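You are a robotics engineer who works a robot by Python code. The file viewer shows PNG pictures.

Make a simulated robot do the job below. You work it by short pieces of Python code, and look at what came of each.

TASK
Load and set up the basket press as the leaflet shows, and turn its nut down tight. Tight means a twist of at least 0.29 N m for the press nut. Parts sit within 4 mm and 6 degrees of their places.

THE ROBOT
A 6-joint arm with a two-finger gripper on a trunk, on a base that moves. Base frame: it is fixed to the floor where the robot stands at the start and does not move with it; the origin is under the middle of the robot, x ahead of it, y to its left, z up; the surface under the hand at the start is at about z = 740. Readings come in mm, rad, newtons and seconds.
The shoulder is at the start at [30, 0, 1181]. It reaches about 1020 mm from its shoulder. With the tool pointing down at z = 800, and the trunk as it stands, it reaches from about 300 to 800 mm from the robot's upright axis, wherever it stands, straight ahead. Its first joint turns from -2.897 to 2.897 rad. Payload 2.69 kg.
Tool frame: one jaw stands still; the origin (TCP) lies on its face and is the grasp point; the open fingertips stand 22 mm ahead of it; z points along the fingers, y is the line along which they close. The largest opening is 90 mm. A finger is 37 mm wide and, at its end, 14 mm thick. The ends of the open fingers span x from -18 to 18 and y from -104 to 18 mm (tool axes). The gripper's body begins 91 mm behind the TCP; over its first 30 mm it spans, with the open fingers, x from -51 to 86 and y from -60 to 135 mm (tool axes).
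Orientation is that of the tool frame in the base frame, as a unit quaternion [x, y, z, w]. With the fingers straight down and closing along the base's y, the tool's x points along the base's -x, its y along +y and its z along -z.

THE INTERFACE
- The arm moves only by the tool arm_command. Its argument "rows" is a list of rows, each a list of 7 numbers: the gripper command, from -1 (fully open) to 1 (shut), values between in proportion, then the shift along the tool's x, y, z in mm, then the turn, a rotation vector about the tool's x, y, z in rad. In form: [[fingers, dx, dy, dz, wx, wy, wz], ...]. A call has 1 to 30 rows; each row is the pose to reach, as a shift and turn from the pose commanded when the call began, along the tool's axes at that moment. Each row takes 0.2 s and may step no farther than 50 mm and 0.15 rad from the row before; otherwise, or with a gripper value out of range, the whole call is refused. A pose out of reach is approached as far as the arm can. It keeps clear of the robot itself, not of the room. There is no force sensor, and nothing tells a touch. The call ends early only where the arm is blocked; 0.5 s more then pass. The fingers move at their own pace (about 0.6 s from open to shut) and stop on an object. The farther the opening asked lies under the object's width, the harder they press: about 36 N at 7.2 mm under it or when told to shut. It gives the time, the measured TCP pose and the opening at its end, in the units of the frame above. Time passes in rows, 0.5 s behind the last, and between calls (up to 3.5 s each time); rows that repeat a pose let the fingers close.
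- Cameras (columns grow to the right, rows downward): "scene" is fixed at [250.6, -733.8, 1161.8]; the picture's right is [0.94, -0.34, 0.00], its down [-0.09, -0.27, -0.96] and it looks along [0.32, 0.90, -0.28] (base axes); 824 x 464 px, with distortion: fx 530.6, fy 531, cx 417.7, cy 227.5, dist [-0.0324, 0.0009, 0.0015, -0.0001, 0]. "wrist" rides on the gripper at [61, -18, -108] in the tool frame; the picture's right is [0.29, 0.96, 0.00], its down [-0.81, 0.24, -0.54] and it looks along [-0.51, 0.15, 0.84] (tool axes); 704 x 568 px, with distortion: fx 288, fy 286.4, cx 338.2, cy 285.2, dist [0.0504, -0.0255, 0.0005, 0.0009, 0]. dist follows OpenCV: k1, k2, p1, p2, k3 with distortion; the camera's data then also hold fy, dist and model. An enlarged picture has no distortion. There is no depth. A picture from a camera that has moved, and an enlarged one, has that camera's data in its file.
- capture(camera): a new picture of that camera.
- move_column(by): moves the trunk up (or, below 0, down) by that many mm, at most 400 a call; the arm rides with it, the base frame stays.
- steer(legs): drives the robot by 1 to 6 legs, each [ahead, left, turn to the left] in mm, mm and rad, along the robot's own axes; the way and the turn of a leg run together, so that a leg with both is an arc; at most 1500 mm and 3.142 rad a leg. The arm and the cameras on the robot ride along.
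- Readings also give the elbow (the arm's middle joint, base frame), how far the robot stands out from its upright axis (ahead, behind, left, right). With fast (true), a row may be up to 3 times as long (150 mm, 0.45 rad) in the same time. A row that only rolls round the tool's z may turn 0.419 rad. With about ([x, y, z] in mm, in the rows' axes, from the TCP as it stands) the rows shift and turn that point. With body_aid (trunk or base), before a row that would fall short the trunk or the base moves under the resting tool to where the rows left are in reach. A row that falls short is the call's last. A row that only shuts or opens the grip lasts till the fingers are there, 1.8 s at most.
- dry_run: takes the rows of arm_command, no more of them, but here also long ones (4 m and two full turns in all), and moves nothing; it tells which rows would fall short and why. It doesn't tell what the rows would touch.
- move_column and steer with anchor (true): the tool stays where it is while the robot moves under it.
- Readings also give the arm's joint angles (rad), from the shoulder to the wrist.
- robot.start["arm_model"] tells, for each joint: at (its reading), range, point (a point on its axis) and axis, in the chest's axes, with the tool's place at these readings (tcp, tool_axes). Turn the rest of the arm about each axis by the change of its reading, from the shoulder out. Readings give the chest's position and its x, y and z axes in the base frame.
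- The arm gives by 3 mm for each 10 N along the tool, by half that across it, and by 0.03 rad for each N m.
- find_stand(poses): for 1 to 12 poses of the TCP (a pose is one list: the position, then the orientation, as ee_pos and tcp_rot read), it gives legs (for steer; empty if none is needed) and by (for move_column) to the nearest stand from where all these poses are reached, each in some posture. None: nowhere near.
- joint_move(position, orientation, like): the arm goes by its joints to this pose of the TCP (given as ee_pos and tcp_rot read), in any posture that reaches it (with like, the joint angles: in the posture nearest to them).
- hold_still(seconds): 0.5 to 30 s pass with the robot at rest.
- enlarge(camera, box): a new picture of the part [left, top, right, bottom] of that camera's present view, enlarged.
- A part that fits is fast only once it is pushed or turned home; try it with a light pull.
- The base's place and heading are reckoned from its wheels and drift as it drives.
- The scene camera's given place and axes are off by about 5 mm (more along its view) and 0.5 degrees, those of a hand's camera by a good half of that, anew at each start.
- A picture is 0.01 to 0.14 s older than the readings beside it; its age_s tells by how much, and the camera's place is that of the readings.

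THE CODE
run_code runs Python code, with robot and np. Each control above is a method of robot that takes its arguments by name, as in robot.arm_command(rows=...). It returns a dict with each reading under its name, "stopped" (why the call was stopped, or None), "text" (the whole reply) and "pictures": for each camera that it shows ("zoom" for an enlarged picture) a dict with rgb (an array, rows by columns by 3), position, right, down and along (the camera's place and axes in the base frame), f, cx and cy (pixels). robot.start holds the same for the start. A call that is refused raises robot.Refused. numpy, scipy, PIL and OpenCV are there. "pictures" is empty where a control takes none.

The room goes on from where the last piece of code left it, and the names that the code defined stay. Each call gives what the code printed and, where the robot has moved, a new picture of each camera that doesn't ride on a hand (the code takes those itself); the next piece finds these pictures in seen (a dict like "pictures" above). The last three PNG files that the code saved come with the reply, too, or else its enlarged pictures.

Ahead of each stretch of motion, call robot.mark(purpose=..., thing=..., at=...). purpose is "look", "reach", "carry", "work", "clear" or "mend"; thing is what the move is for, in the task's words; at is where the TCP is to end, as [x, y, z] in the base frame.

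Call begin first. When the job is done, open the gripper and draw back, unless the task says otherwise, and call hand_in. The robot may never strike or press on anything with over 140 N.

Request:
begin()

```text
The code runs in /workdir/runs/start0.
time: 0.0
ee_pos: [457.8, 69.1, 1158.8]
tcp_rot: [0.0, 1.0, 0.0, 0.0]
grip_width: 90.0
joint angles: [-0.162, 0.147, 0.0, 2.023, 0.0, 0.97, 0.162]
elbow: [128.9, 12.8, 1579.3]
trunk travel left (down, up): [-250.0, 290.0]
robot x, y, heading: [-0.6, 0.5, -0.001]
stands out: [522.0, 270.0, 270.0, 270.0]
chest position: [3.2, -0.1, 1180.9]
chest axes: [[1.0, 0.0, -0.0022], [0.0, 1.0, -0.0003], [0.0022, 0.0003, 1.0]]
at 0 s; pictures: scene
```

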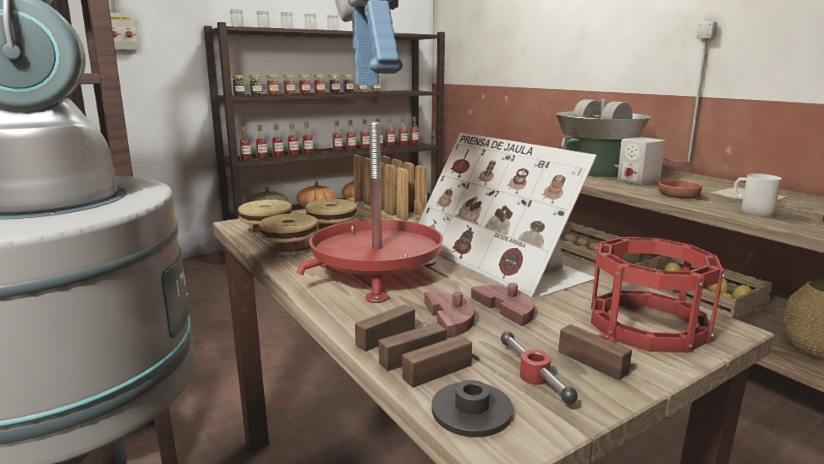

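```python
from PIL import Image
import json
print(robot.start.keys())
print(robot.start.get('arm_model'))
r=robot.capture(camera='wrist')
w=r['pictures']['wrist']
print({k:v for k,v in w.items() if k!='rgb'})
Image.fromarray(w['rgb']).save('w0.png')
r=robot.enlarge(camera='scene',box=[410,125,610,305])
z=r['pictures']['zoom']
print({k:v for k,v in z.items() if k!='rgb'}, z['rgb'].shape)
Image.fromarray(z['rgb']).save('leaf.png')
```

```text
dict_keys(['stopped', 'text', 'time', 'ee_pos', 'tcp_rot', 'grip_width', 'joint angles', 'elbow', 'trunk travel left (down, up)', 'robot x, y, heading', 'stands out', 'chest position', 'chest axes', 'pictures', 'arm_model'])
{'at': [-0.16179, 0.14731, 0.0, 2.02249, -0.00035, 0.97058, 0.16214], 'range': [[-2.86234, 2.86234], [-1.46608, 2.05949], [0.0, 0.0], [0.03491, 2.56563], [-2.86234, 2.86234], [-2.00713, 2.00713], [-3.00197, 3.00197]], 'point': [[27.8, -0.3, -172.4], [27.4, -0.3, 0.7], [44.8, 2.5, 121.1], [123.9, 15.5, 396.3], [243.7, 35.0, 361.7], [451.5, 68.9, 218.6], [451.7, 68.9, 148.6]], 'axis': [[0.0022, 0.0003, -1.0], [-0.1611, 0.9869, -0.0001], [0.0, 0.0, 0.0], [-0.1611, 0.9869, -0.0001], [0.8163, 0.1332, -0.5621], [-0.1614, 0.9869, -0.0004], [0.0034, 0.0002, -1.0]], 'slides': [False, False, False, False, False, False, False], 'tcp': [452.3, 69.0, -19.4], 'tool_axes': [[-1.0, 0.0, -0.0034], [0.0, 1.0, 0.0002], [0.0034, 0.0002, -1.0]]}
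{'position': array([ 396.7,   50.4, 1266.4]), 'right': array([-2.878e-01,  9.577e-01,  3.000e-04]), 'down': array([0.809 , 0.2429, 0.5353]), 'along': array([ 0.5126,  0.1543, -0.8446]), 'f': 288.0, 'cx': 338.2, 'cy': 285.2, 'fy': 286.4, 'dist': array([ 0.0504, -0.0255,  0.0005,  0.0009,  0.    ]), 'model': 'radial', 'age_s': 0.041}
{'position': array([ 250.6, -733.8, 1161.8]), 'right': array([ 0.9416, -0.3367,  0.    ]), 'down': array([-0.0948, -0.2652, -0.9595]), 'along': array([ 0.323 ,  0.9035, -0.2816]), 'f': 1349.1, 'cx': 175.7, 'cy': 262.3, 'age_s': 0.088} (460, 824, 3)
at 0 s; pictures: w0.png, leaf.png
```

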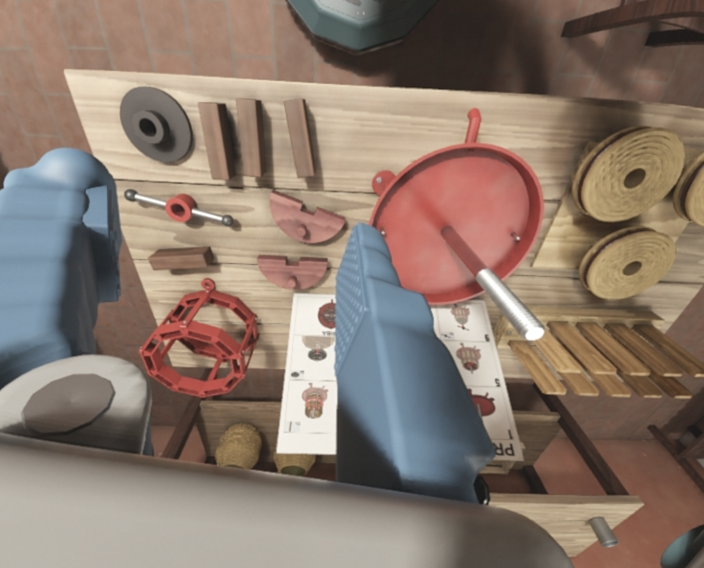

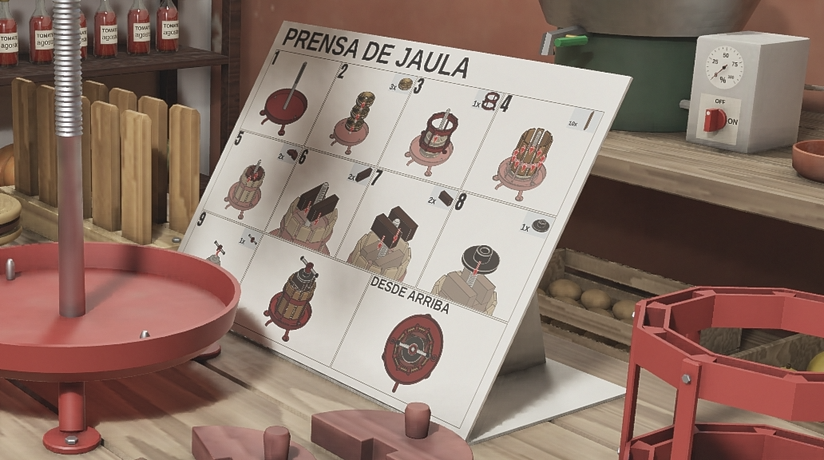

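```python
def zoom(cam,box,name,scale=1):
    r=robot.enlarge(camera=cam,box=[int(b) for b in box])
    z=r['pictures']['zoom']
    im=Image.fromarray(z['rgb'])
    if scale!=1: im=im.resize((int(im.width*scale),int(im.height*scale)),Image.LANCZOS)
    im.save(name)
    return z
z=zoom('scene',[432,135,532,200],'a.png',1.6)
z=zoom('scene',[500,145,600,210],'b.png',1.6)
z=zoom('scene',[415,175,520,240],'c.png',1.6)
print(z['f'],z['rgb'].shape)
```

```text
3748.4 (460, 824, 3)
at 0 s; pictures: a.png, b.png, c.png
```

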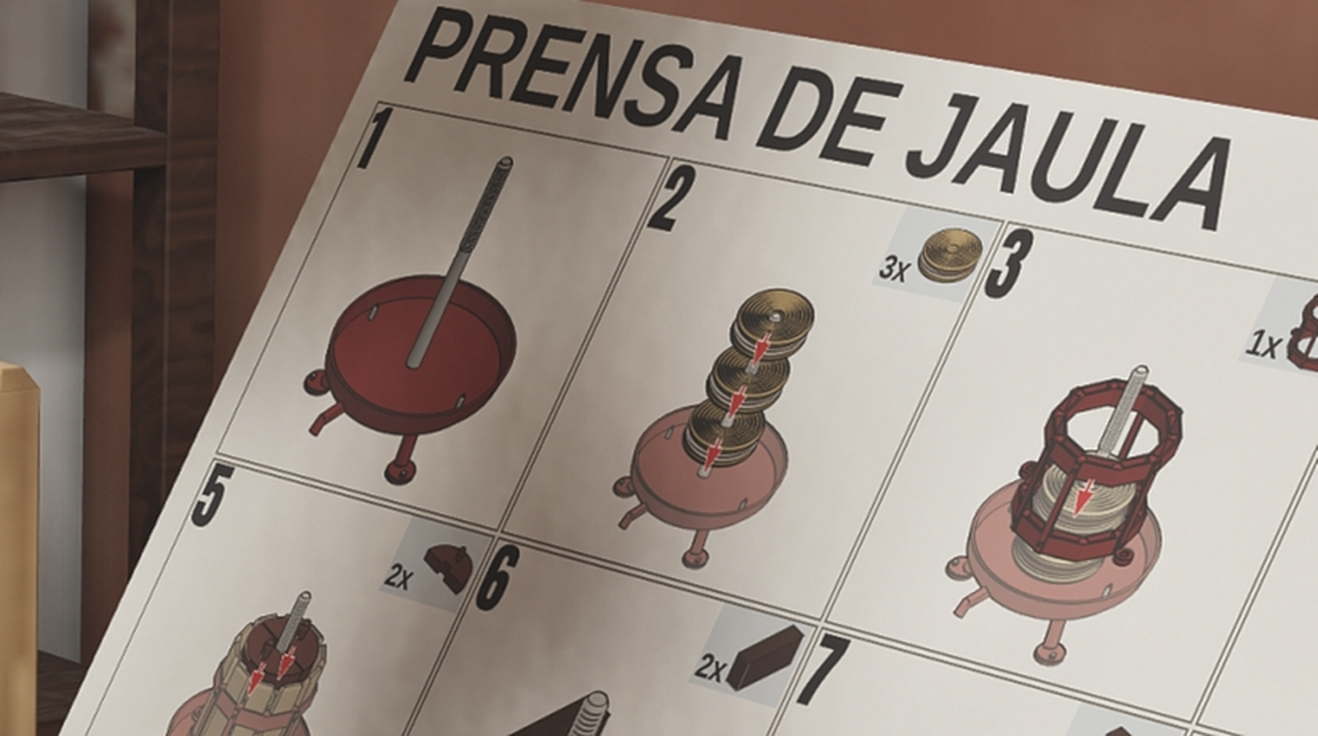

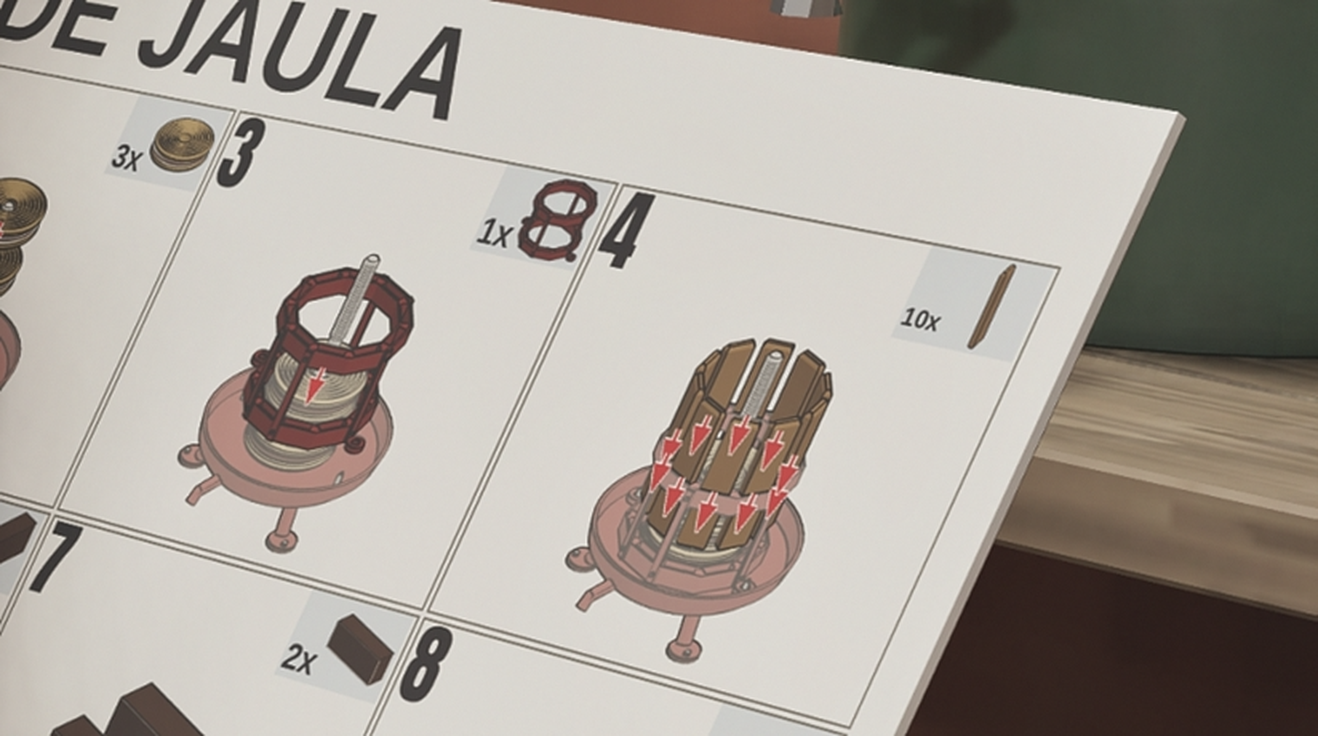

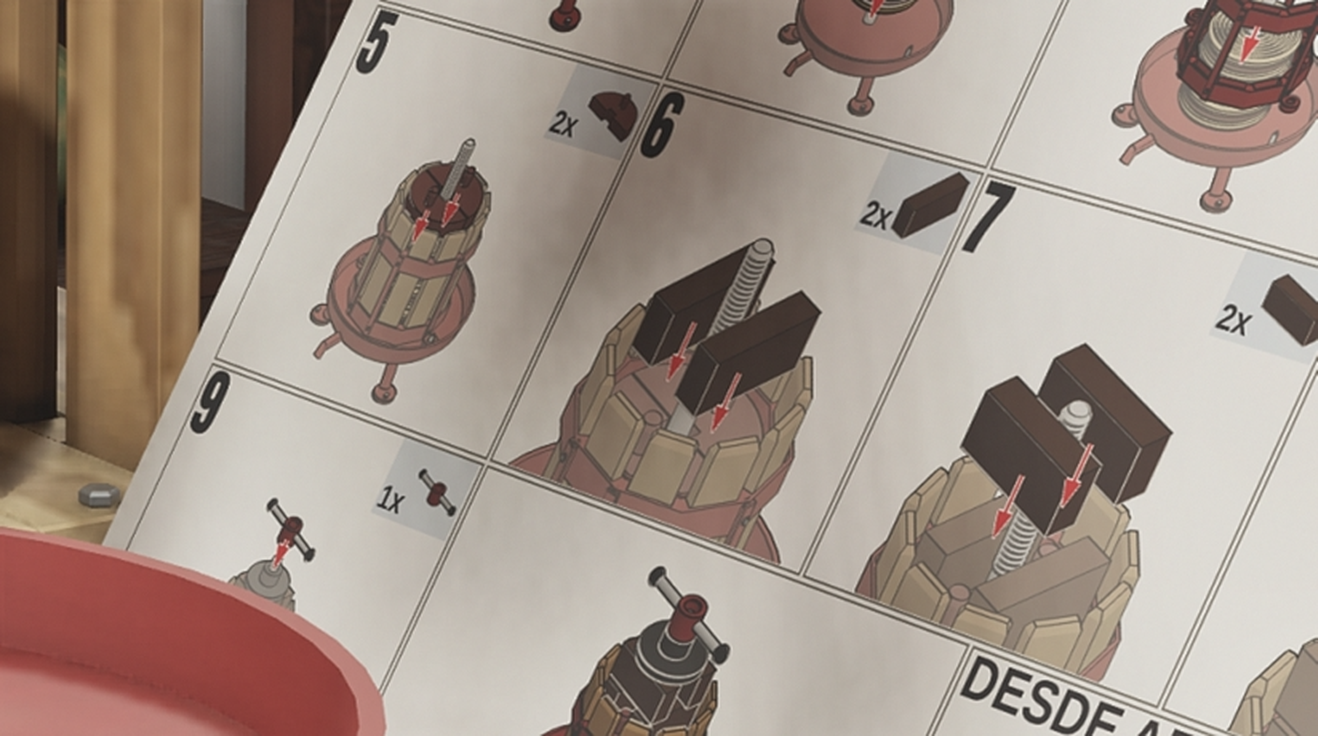

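```python
z=zoom('scene',[480,190,575,250],'a.png',1.6)
z=zoom('scene',[440,215,540,290],'b.png',1.6)
z=zoom('scene',[490,240,535,285],'c.png',1.6)
```

```text
at 0 s; pictures: a.png, b.png, c.png
```

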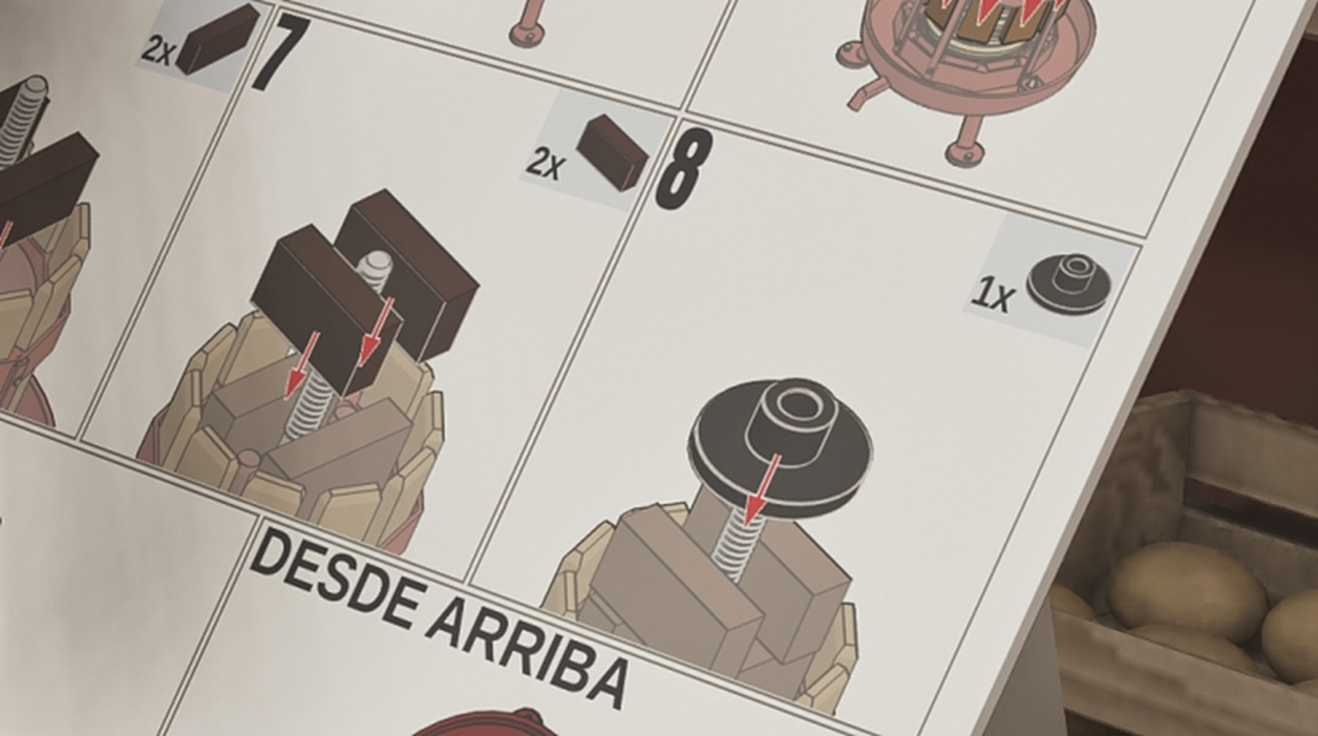

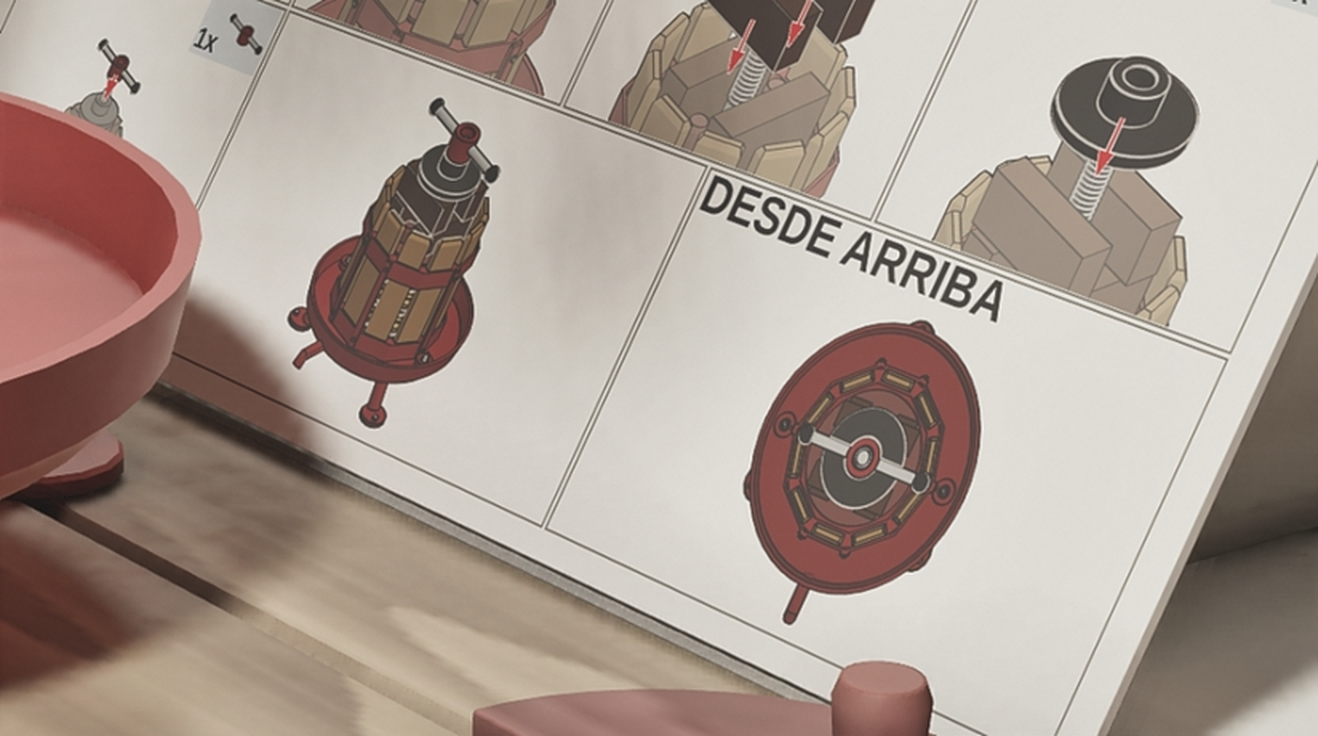

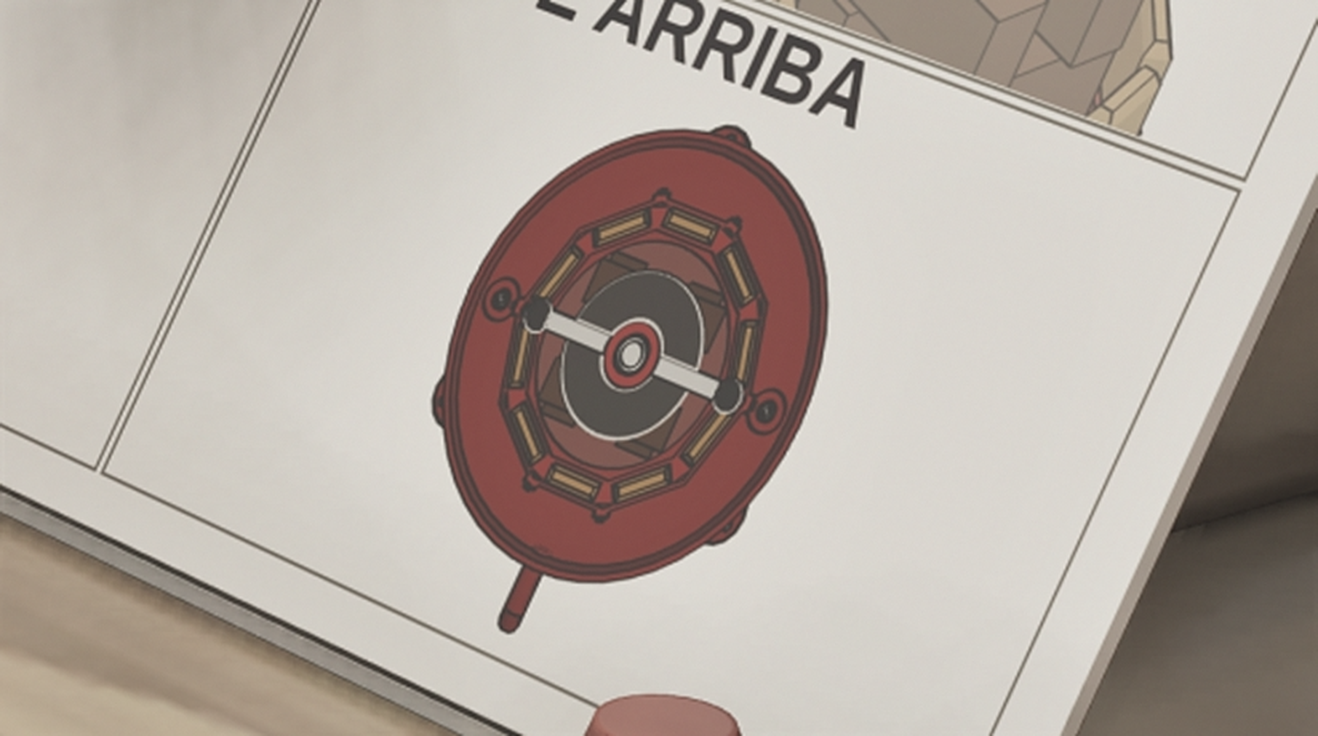

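```python
import cv2
from scipy.spatial.transform import Rotation as Rot
def Rcam(c): 
    R=np.array([c['right'],c['down'],c['along']],float)
    U,S,Vt=np.linalg.svd(R); return U@Vt
def Kc(c): return np.array([[c['f'],0,c['cx']],[0,c.get('fy',c['f']),c['cy']],[0,0,1.]])
def Dc(c): return np.array(c.get('dist',np.zeros(5)),float)
def proj(c,P):
    P=np.atleast_2d(np.array(P,float))
    Q=(P-np.array(c['position']))@Rcam(c).T
    uv,_=cv2.projectPoints(Q,np.zeros(3),np.zeros(3),Kc(c),Dc(c))
    return uv.reshape(-1,2)
def ray(c,uv):
    uv=np.atleast_2d(np.array(uv,float))
    n=cv2.undistortPointsIter(uv.reshape(-1,1,2),Kc(c),Dc(c),None,None,(3,50,1e-9)).reshape(-1,2)
    d=np.c_[n,np.ones(len(n))]@Rcam(c)
    return d/np.linalg.norm(d,axis=1,keepdims=True)
def onz(c,uv,z):
    d=ray(c,uv); p=np.array(c['position'])
    return p+d*((z-p[2])/d[:,2])[:,None]
def tri(obs):
    A=np.zeros((3,3));b=np.zeros(3)
    for c,uv in obs:
        d=ray(c,uv)[0];M=np.eye(3)-np.outer(d,d);A+=M;b+=M@np.array(c['position'])
    P=np.linalg.solve(A,b)
    return P,[np.round(proj(c,P)[0]-np.array(uv),1) for c,uv in obs]
sc=robot.capture(camera='scene')['pictures']['scene']
print({k:v for k,v in sc.items() if k!='rgb'})
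w0=w
zA=zoom('scene',[230,145,440,265],'a.png',1.6)
zB=zoom('scene',[340,275,560,400],'b.png',1.6)
zC=zoom('scene',[540,225,760,360],'c.png',1.6)
```

```text
{'position': array([ 250.6, -733.8, 1161.8]), 'right': array([ 0.9416, -0.3367,  0.    ]), 'down': array([-0.0948, -0.2652, -0.9595]), 'along': array([ 0.323 ,  0.9035, -0.2816]), 'f': 530.6, 'cx': 417.7, 'cy': 227.5, 'fy': 531.0, 'dist': array([-0.0324,  0.0009,  0.0015, -0.0001,  0.    ]), 'model': 'radial', 'age_s': 0.088}
at 0 s; pictures: a.png, b.png, c.png
```

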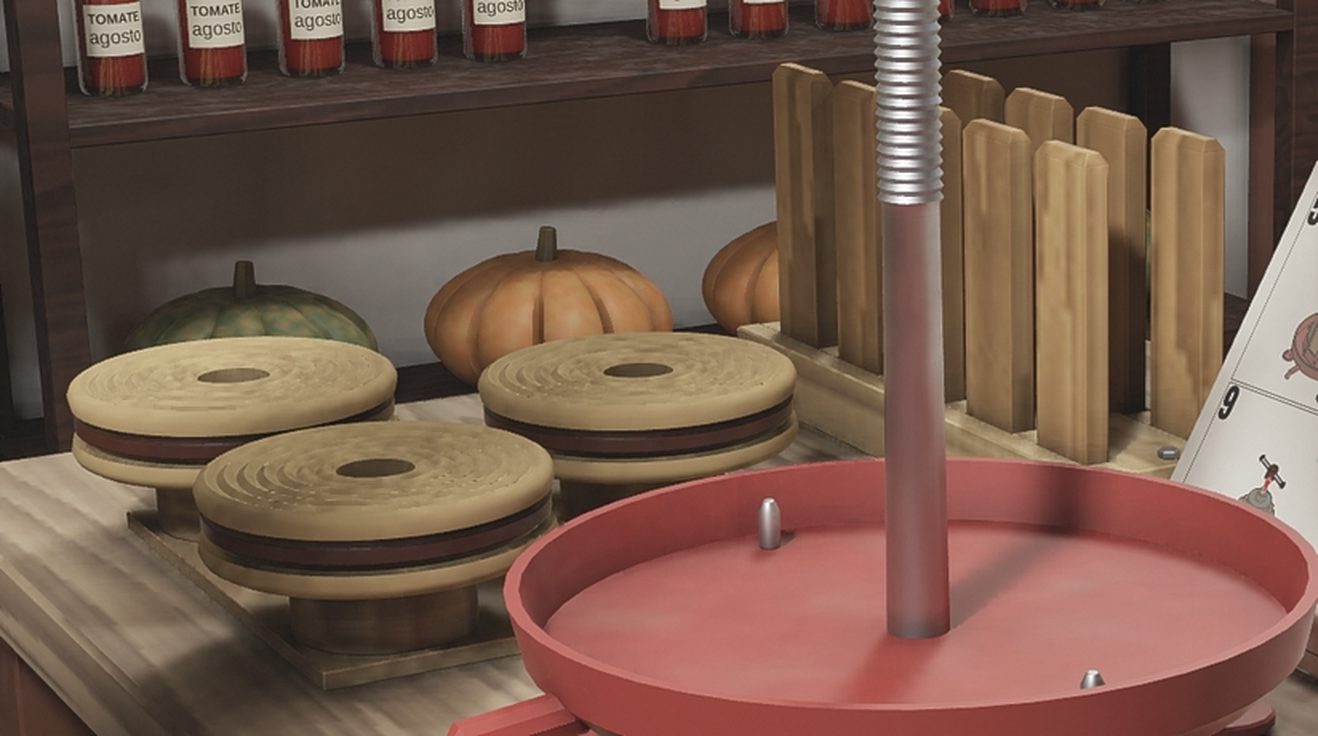

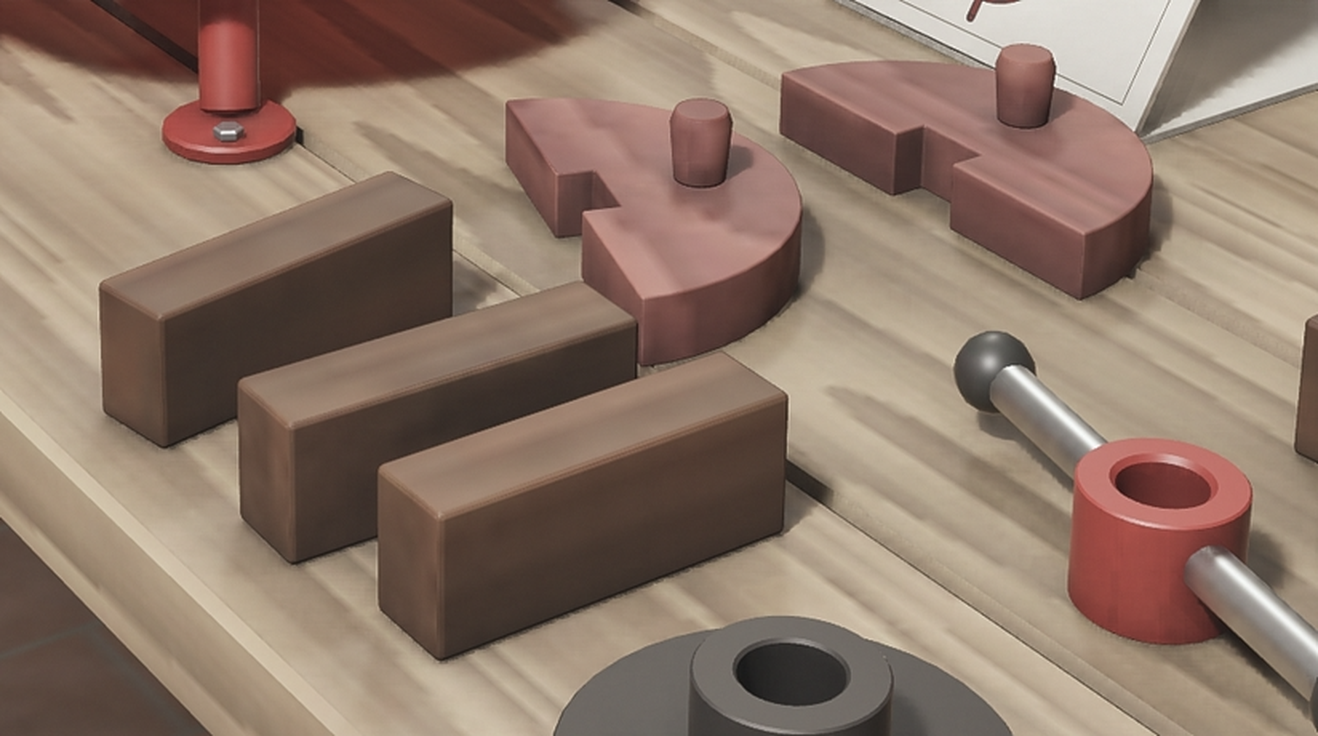

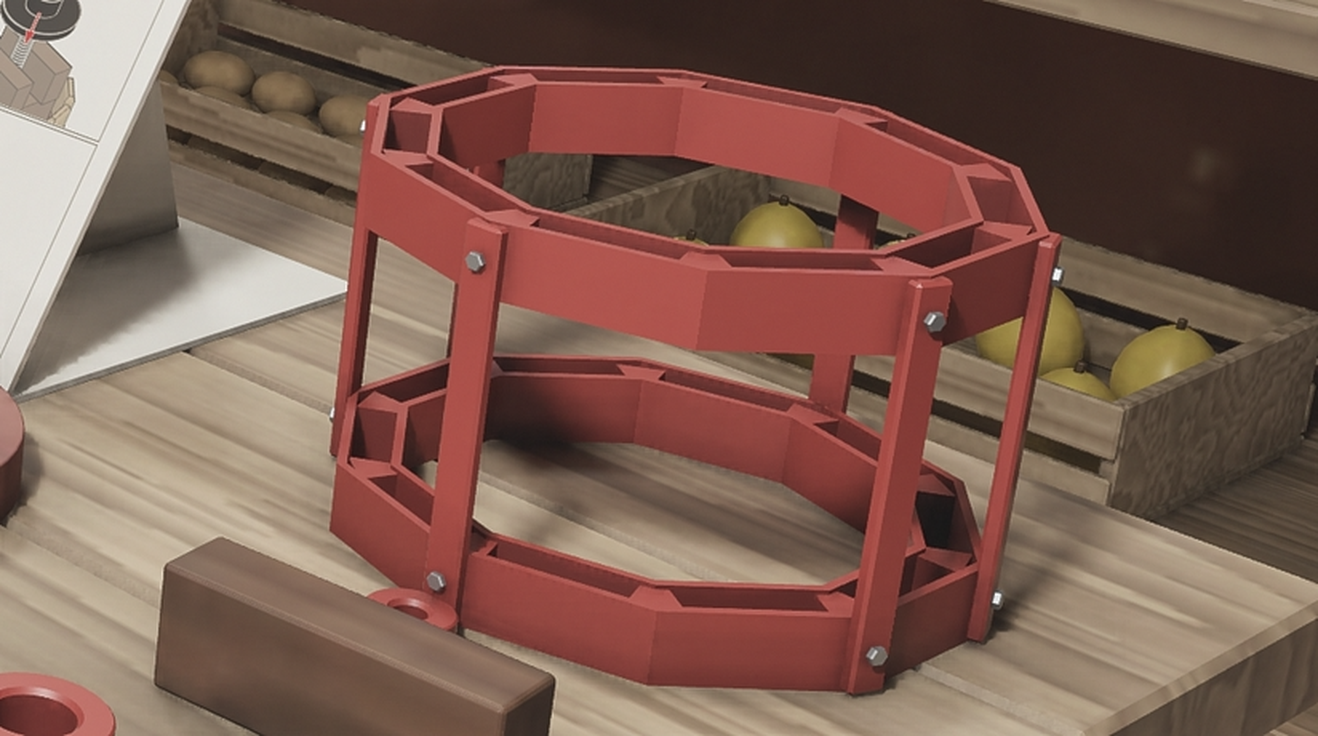

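```python
wA=zoom('wrist',[110,70,350,264],'a.png',1.5)
wB=zoom('wrist',[120,230,350,415],'b.png',1.5)
wC=zoom('wrist',[480,110,704,410],'c.png',1.5)
print(wA['rgb'].shape, {k:v for k,v in wA.items() if k!='rgb'})
```

```text
(570, 704, 3) {'position': array([ 396.7,   50.4, 1266.4]), 'right': array([-2.878e-01,  9.577e-01,  3.000e-04]), 'down': array([0.809 , 0.2429, 0.5353]), 'along': array([ 0.5126,  0.1543, -0.8446]), 'f': 857.2, 'cx': 667.5, 'cy': 632.0, 'age_s': 0.041}
at 0 s; pictures: a.png, b.png, c.png
```

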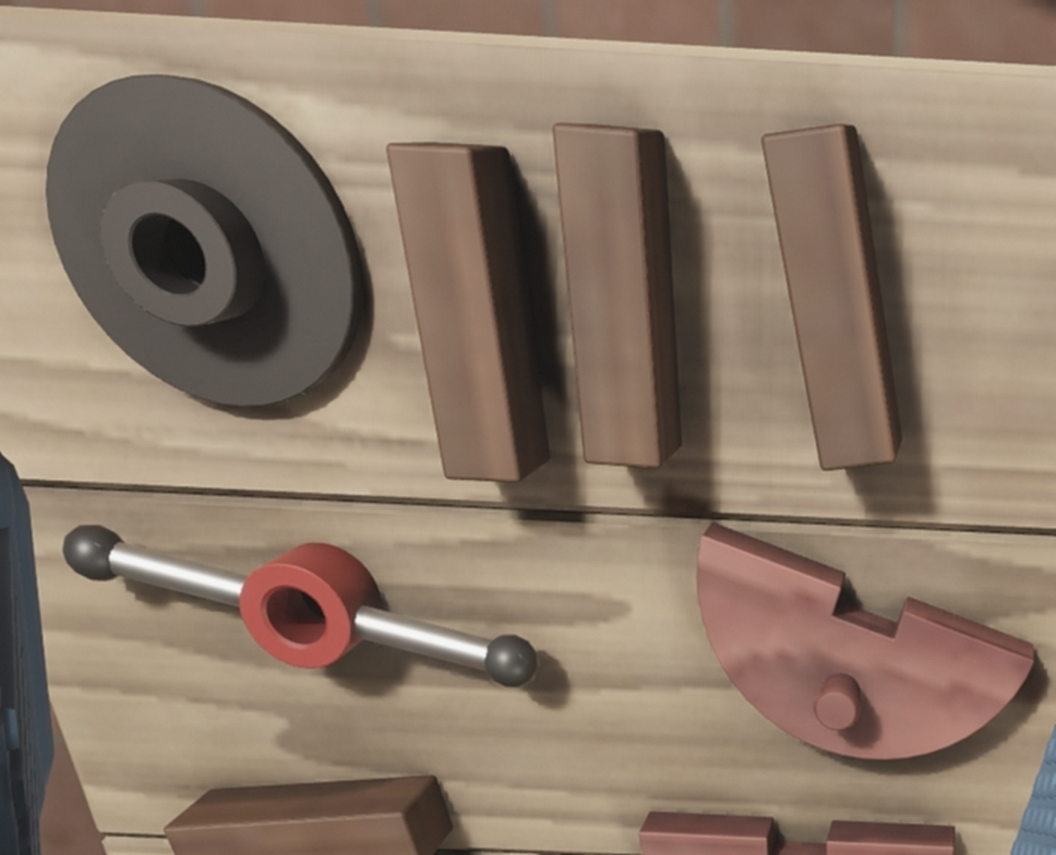

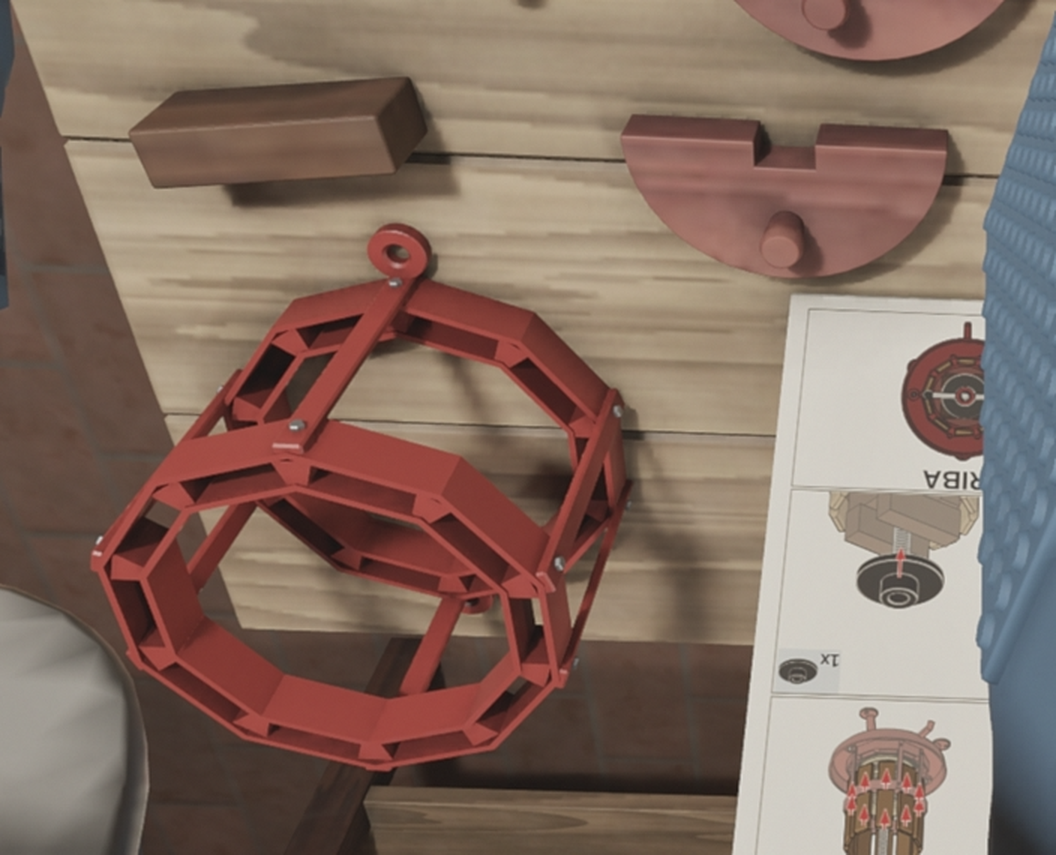

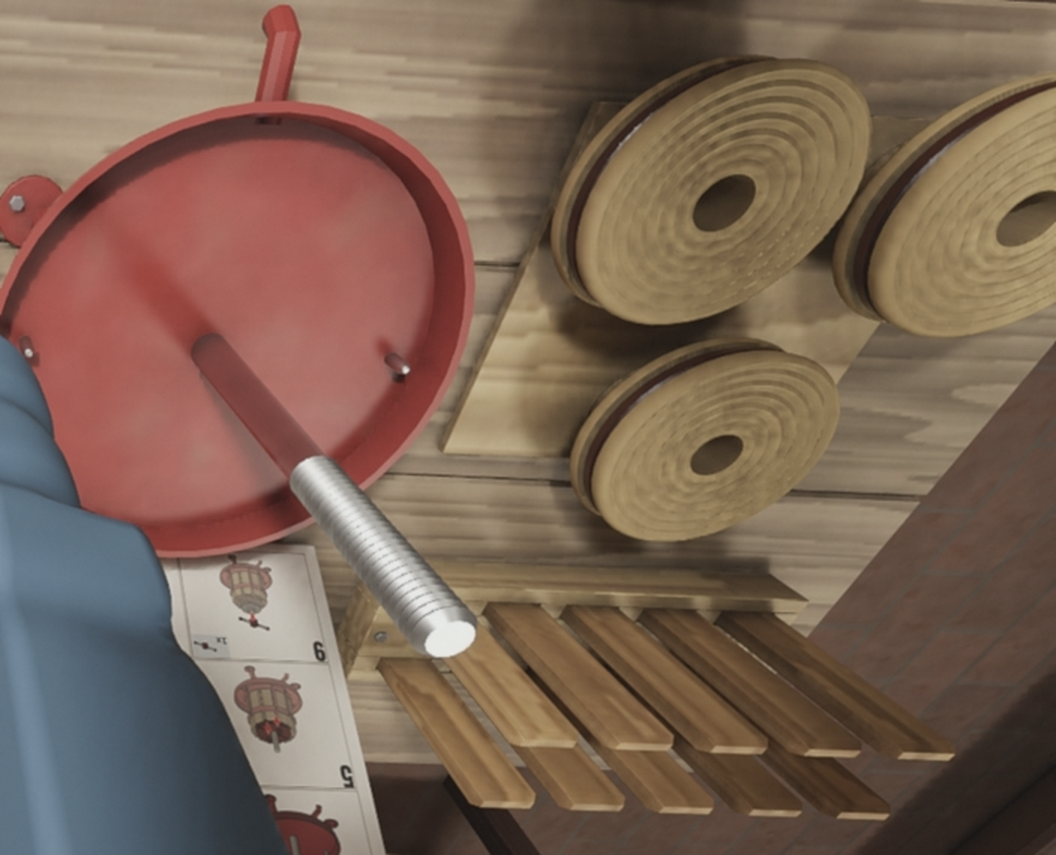

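```python
def scaled(c,s):
    d={k:v for k,v in c.items() if k!='rgb'}
    d['f']=c['f']*s; d['fy']=c.get('fy',c['f'])*s; d['cx']=(c['cx']+.5)*s-.5; d['cy']=(c['cy']+.5)*s-.5
    return d
sA,sB,sC=[scaled(z,1.6) for z in (zA,zB,zC)]
hA,hB,hC=[scaled(z,1.5) for z in (wA,wB,wC)]
np.set_printoptions(precision=2,suppress=True,linewidth=160)
pairs={
'A1':[(sB,(100,284)),(hA,(851,124))],'A2':[(sB,(162,317)),(hA,(762,136))],'A3':[(sB,(452,200)),(hA,(822,469))],'A4':[(sB,(391,171)),(hA,(894,461))],
'B1':[(sB,(238,381)),(hA,(638,128))],'B2':[(sB,(291,426)),(hA,(553,124))],'B3':[(sB,(636,318)),(hA,(584,462))],'B4':[(sB,(583,281)),(hA,(659,466))],
'C1':[(sB,(379,467)),(hA,(471,147))],'C2':[(sB,(441,517)),(hA,(387,144))],'C3':[(sB,(787,394)),(hA,(444,477))],'C4':[(sB,(722,351)),(hA,(518,480))],
'Cb':[(sB,(379,609)),(hA,(507,149))],
'L1a':[(sB,(506,101)),(hA,(1033,658))],'L1b':[(sB,(643,298)),(hA,(703,537))],'L1k':[(sB,(701,110)),(hA,(836,709))],
'L2a':[(sB,(781,73)),(hB,(947,151))],'L2b':[(sB,(1086,234)),(hB,(622,136))],'L2k':[(sB,(1026,54)),(hB,(782,247))],
'nut':[(sB,(1163,482)),(hA,(295,614))],'ball':[(sB,(994,371)),(hA,(511,660))],'hub':[(sB,(792,674)),(hA,(168,253))],
'bolt':[(sB,(229,128)),(hC,(17,203))],
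'm1':[(sA,(376,467)),(hC,(724,203))],'m3':[(sA,(638,370)),(hC,(717,454))],'m2':[(sA,(234,375)),(hC,(1032,218))],
'pinL':[(sA,(769,499)),(hC,(405,371))],'pinR':[(sA,(1092,672)),(hC,(30,355))],
'rackbolt':[(sA,(1168,451)),(hC,(381,637))],
'cb1':[(sC,(474,261)),(hB,(296,426))],'cb2':[(sC,(435,581)),(hB,(394,283))],
'cb3':[(sC,(935,321)),(hB,(99,541))],'cb4':[(sC,(877,656)),(hB,(220,389))],
'lug':[(sC,(411,604)),(hB,(398,254))],
}
for k,o in pairs.items():
    P,res=tri(o);print(k,P,res)
```

```text
A1 [409.26   4.3  786.81] [array([-5.3,  0.6]), array([-1.8,  4.7])]
A2 [419.99 -21.63 787.85] [array([-3.8,  0.5]), array([-1.2,  3.3])]
A3 [513.09  18.07 788.41] [array([-4.7,  1.3]), array([-1.7,  3.6])]
A4 [503.03  41.98 788.53] [array([-4.6,  1.2]), array([-1.7,  3.6])]
B1 [429.44 -59.59 786.93] [array([-5.1,  0.9]), array([-1.5,  4.2])]
B2 [435.81 -85.29 786.75] [array([-4.1,  0.8]), array([-1.1,  3.3])]
B3 [535.04 -63.54 787.67] [array([-4.1,  1.5]), array([-1.3,  2.9])]
B4 [529.68 -38.12 786.9 ] [array([-6.7,  2.2]), array([-2.2,  4.8])]
C1 [ 449.85 -109.82  786.06] [array([-5.5,  1.2]), array([-1.4,  4.2])]
C2 [ 456.58 -135.46  785.75] [array([-5. ,  1.2]), array([-1.2,  3.8])]
C3 [ 555.21 -111.39  786.51] [array([-5.,  2.]), array([-1.6,  3.4])]
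C4 [548.85 -85.9  786.65] [array([-5.9,  2.3]), array([-1.9,  4.1])]
Cb [ 450.19 -110.32  748.34] [array([-2.1,  0.5]), array([-0.5,  1.6])]
L1a [563.92 112.98 772.25] [array([-5.7,  1.8]), array([-2.3,  4.3])]
L1b [554.84 -21.2  769.71] [array([-4.6,  1.7]), array([-1.5,  3.2])]
L1k [599.18  42.82 792.48] [array([-6.4,  2.7]), array([-2.4,  4.7])]
L2a [655.29 105.57 771.36] [array([-6. ,  2.9]), array([-2.4,  4.5])]
L2b [689.29 -26.54 768.75] [array([-7.4,  4.2]), array([-2.7,  5.1])]
L2k [710.11  48.76 791.53] [array([-9.4,  5.6]), array([-3.7,  7.1])]
nut [ 627.61 -166.63  777.63] [array([-7.6,  4.1]), array([-2.5,  4.7])]
ball [626.59 -87.48 767.59] [array([-6.,  3.]), array([-2. ,  3.9])]
hub [ 510.96 -207.98  777.21] [array([-6.1,  2.3]), array([-1.5,  4. ])]
bolt [483.99 147.79 760.89] [array([-3.5,  0.6]), array([-1. ,  1.8])]
m1 [366.68 480.97 830.3 ] [array([0.9, 0.1]), array([ 0.7, -0.6])]
m3 [486.42 591.49 832.38] [array([-2.2,  0. ]), array([-1.4,  1.2])]
m2 [326.8  636.13 832.9 ] [array([2.1, 0.6]), array([ 2.4, -1.4])]
pinL [493.76 377.73 833.46] [array([-2.2,  0.2]), array([-1. ,  1.2])]
pinR [548.27 171.79 828.17] [array([-3.8,  1.1]), array([-1.1,  1.9])]
rackbolt [697.15 520.84 794.83] [array([-5.3,  2.1]), array([-1.8,  2.7])]
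cb1 [ 798.6  -116.3   862.06] [array([-5.4,  4.9]), array([-3. ,  4.7])]
cb2 [ 797.91 -116.25  760.89] [array([-4.5,  3.3]), array([-1.9,  3.2])]
cb3 [ 887.41 -194.41  861.33] [array([-5.9,  6. ]), array([-3.4,  4.8])]
cb4 [ 886.66 -193.86  759.5 ] [array([-6.,  5.]), array([-2.6,  4. ])]
lug [ 787.32 -117.86  755.16] [array([-8.3,  5.9]), array([-3.4,  5.8])]
at 0 s; pictures: none, as the robot has not moved
```

```python
zG=zoom('scene',[290,0,460,96],'a.png',1.6)
zS=zoom('scene',[300,110,460,200],'b.png',1.6)
zT=zoom('scene',[290,205,460,305],'c.png',1.6)
```

```text
at 0 s; pictures: a.png, b.png, c.png
```

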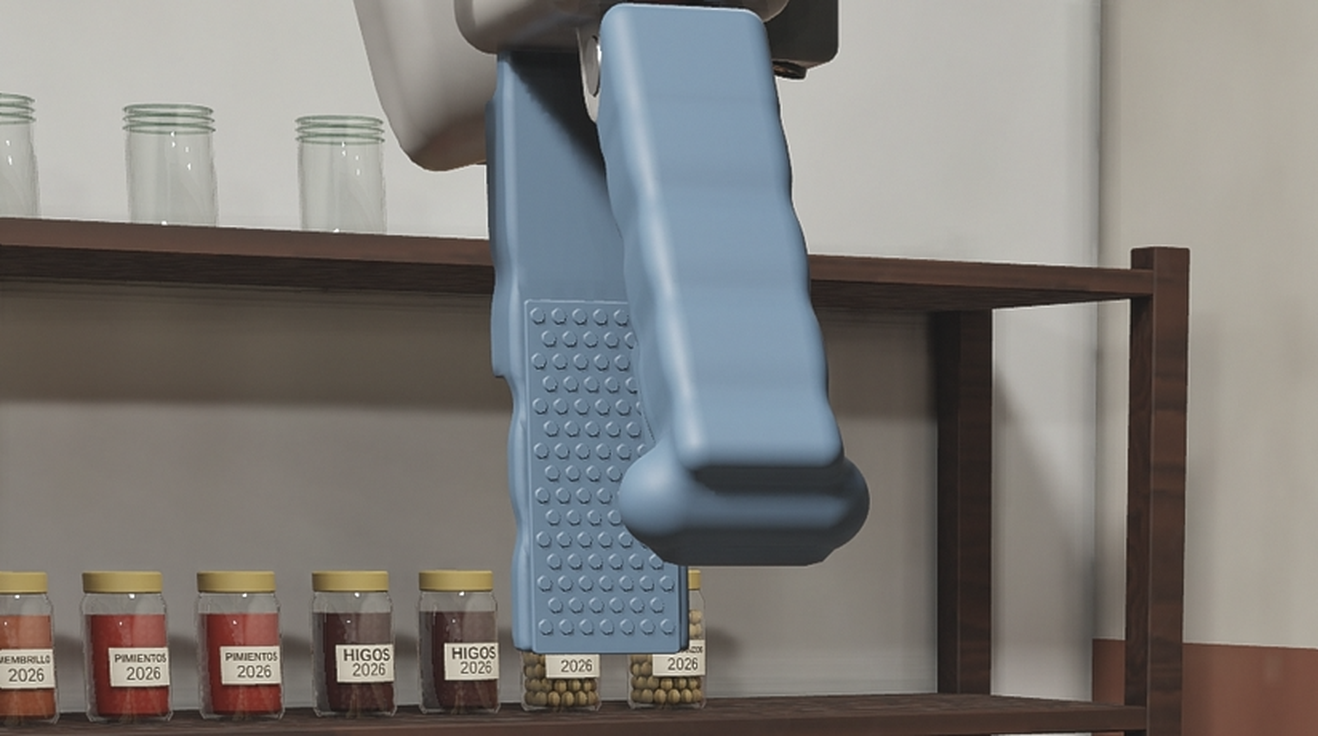

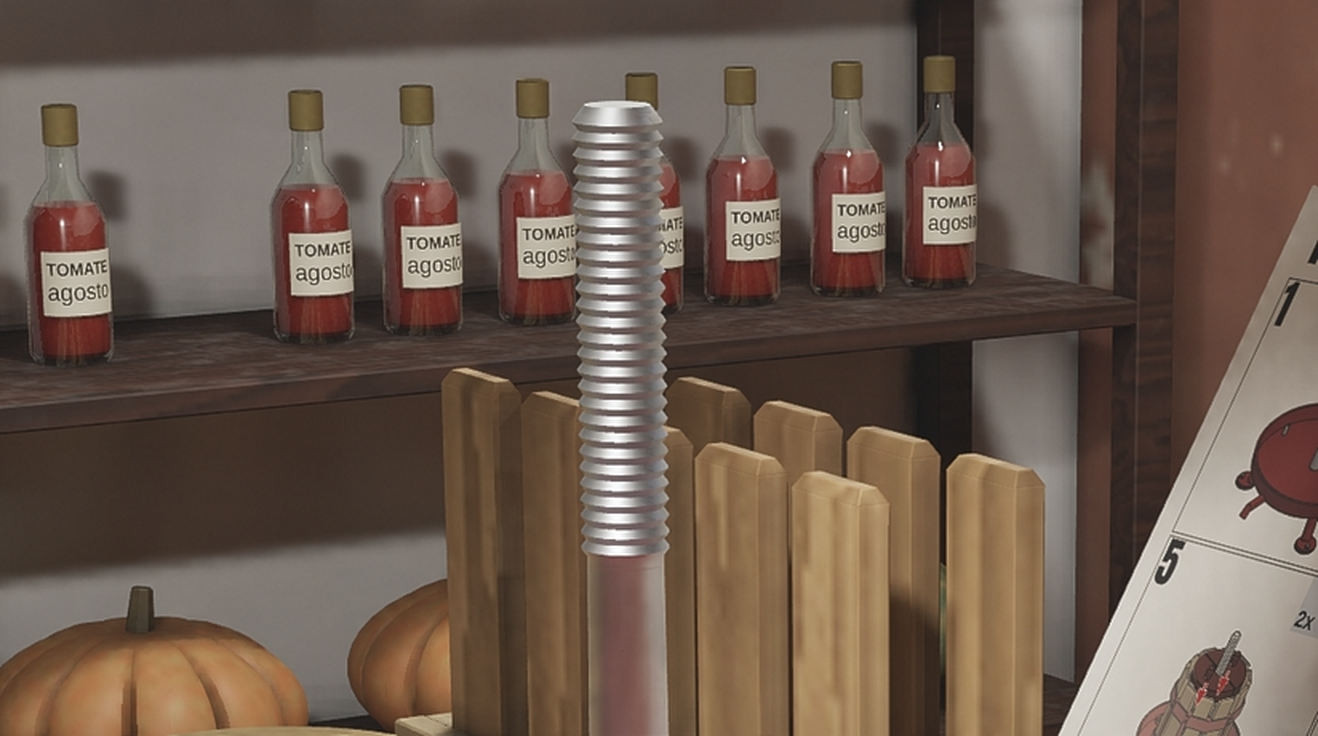

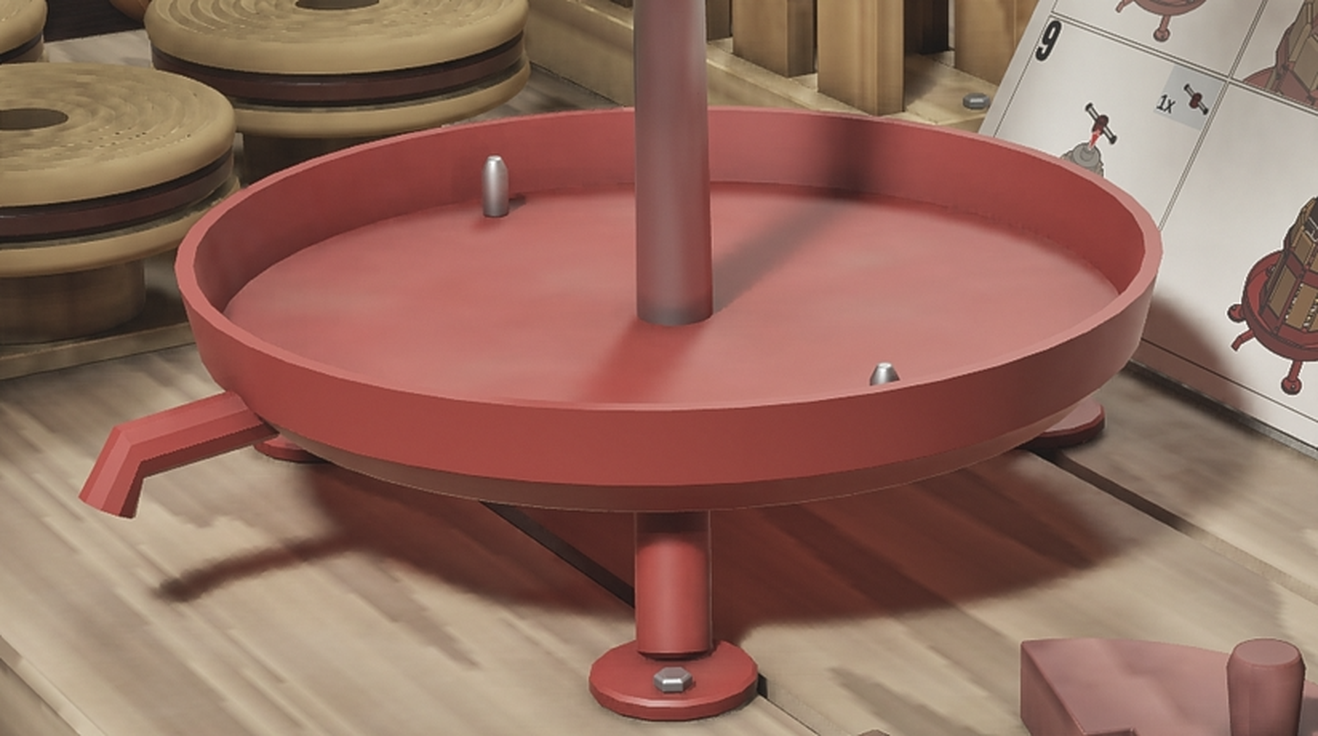

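```python
sG,sS,sT=[scaled(z,1.6) for z in (zG,zS,zT)]
zR=zoom('scene',[335,148,445,226],'a.png',1.6); sR=scaled(zR,1.6)
wR=zoom('wrist',[540,300,704,410],'b.png',1.6); hR=scaled(wR,1.6)
zM=zoom('scene',[232,185,369,262],'c.png',1.6); sM=scaled(zM,1.6)
# table edge
print(onz(w0,[(64,69),(400,85),(700,107)],745))
print(onz(sc,[(213,222),(440,463),(773,335),(595,440)],745))
```

```text
[[ 472.86 -337.11  745.  ]
 [ 352.35  131.64  745.  ]
 [ 241.62  582.61  745.  ]]
[[ 187.7   858.38  745.  ]
 [ 439.05 -280.52  745.  ]
 [1073.54 -193.32  745.  ]
 [ 626.08 -307.59  745.  ]]
at 0 s; pictures: a.png, b.png, c.png
```

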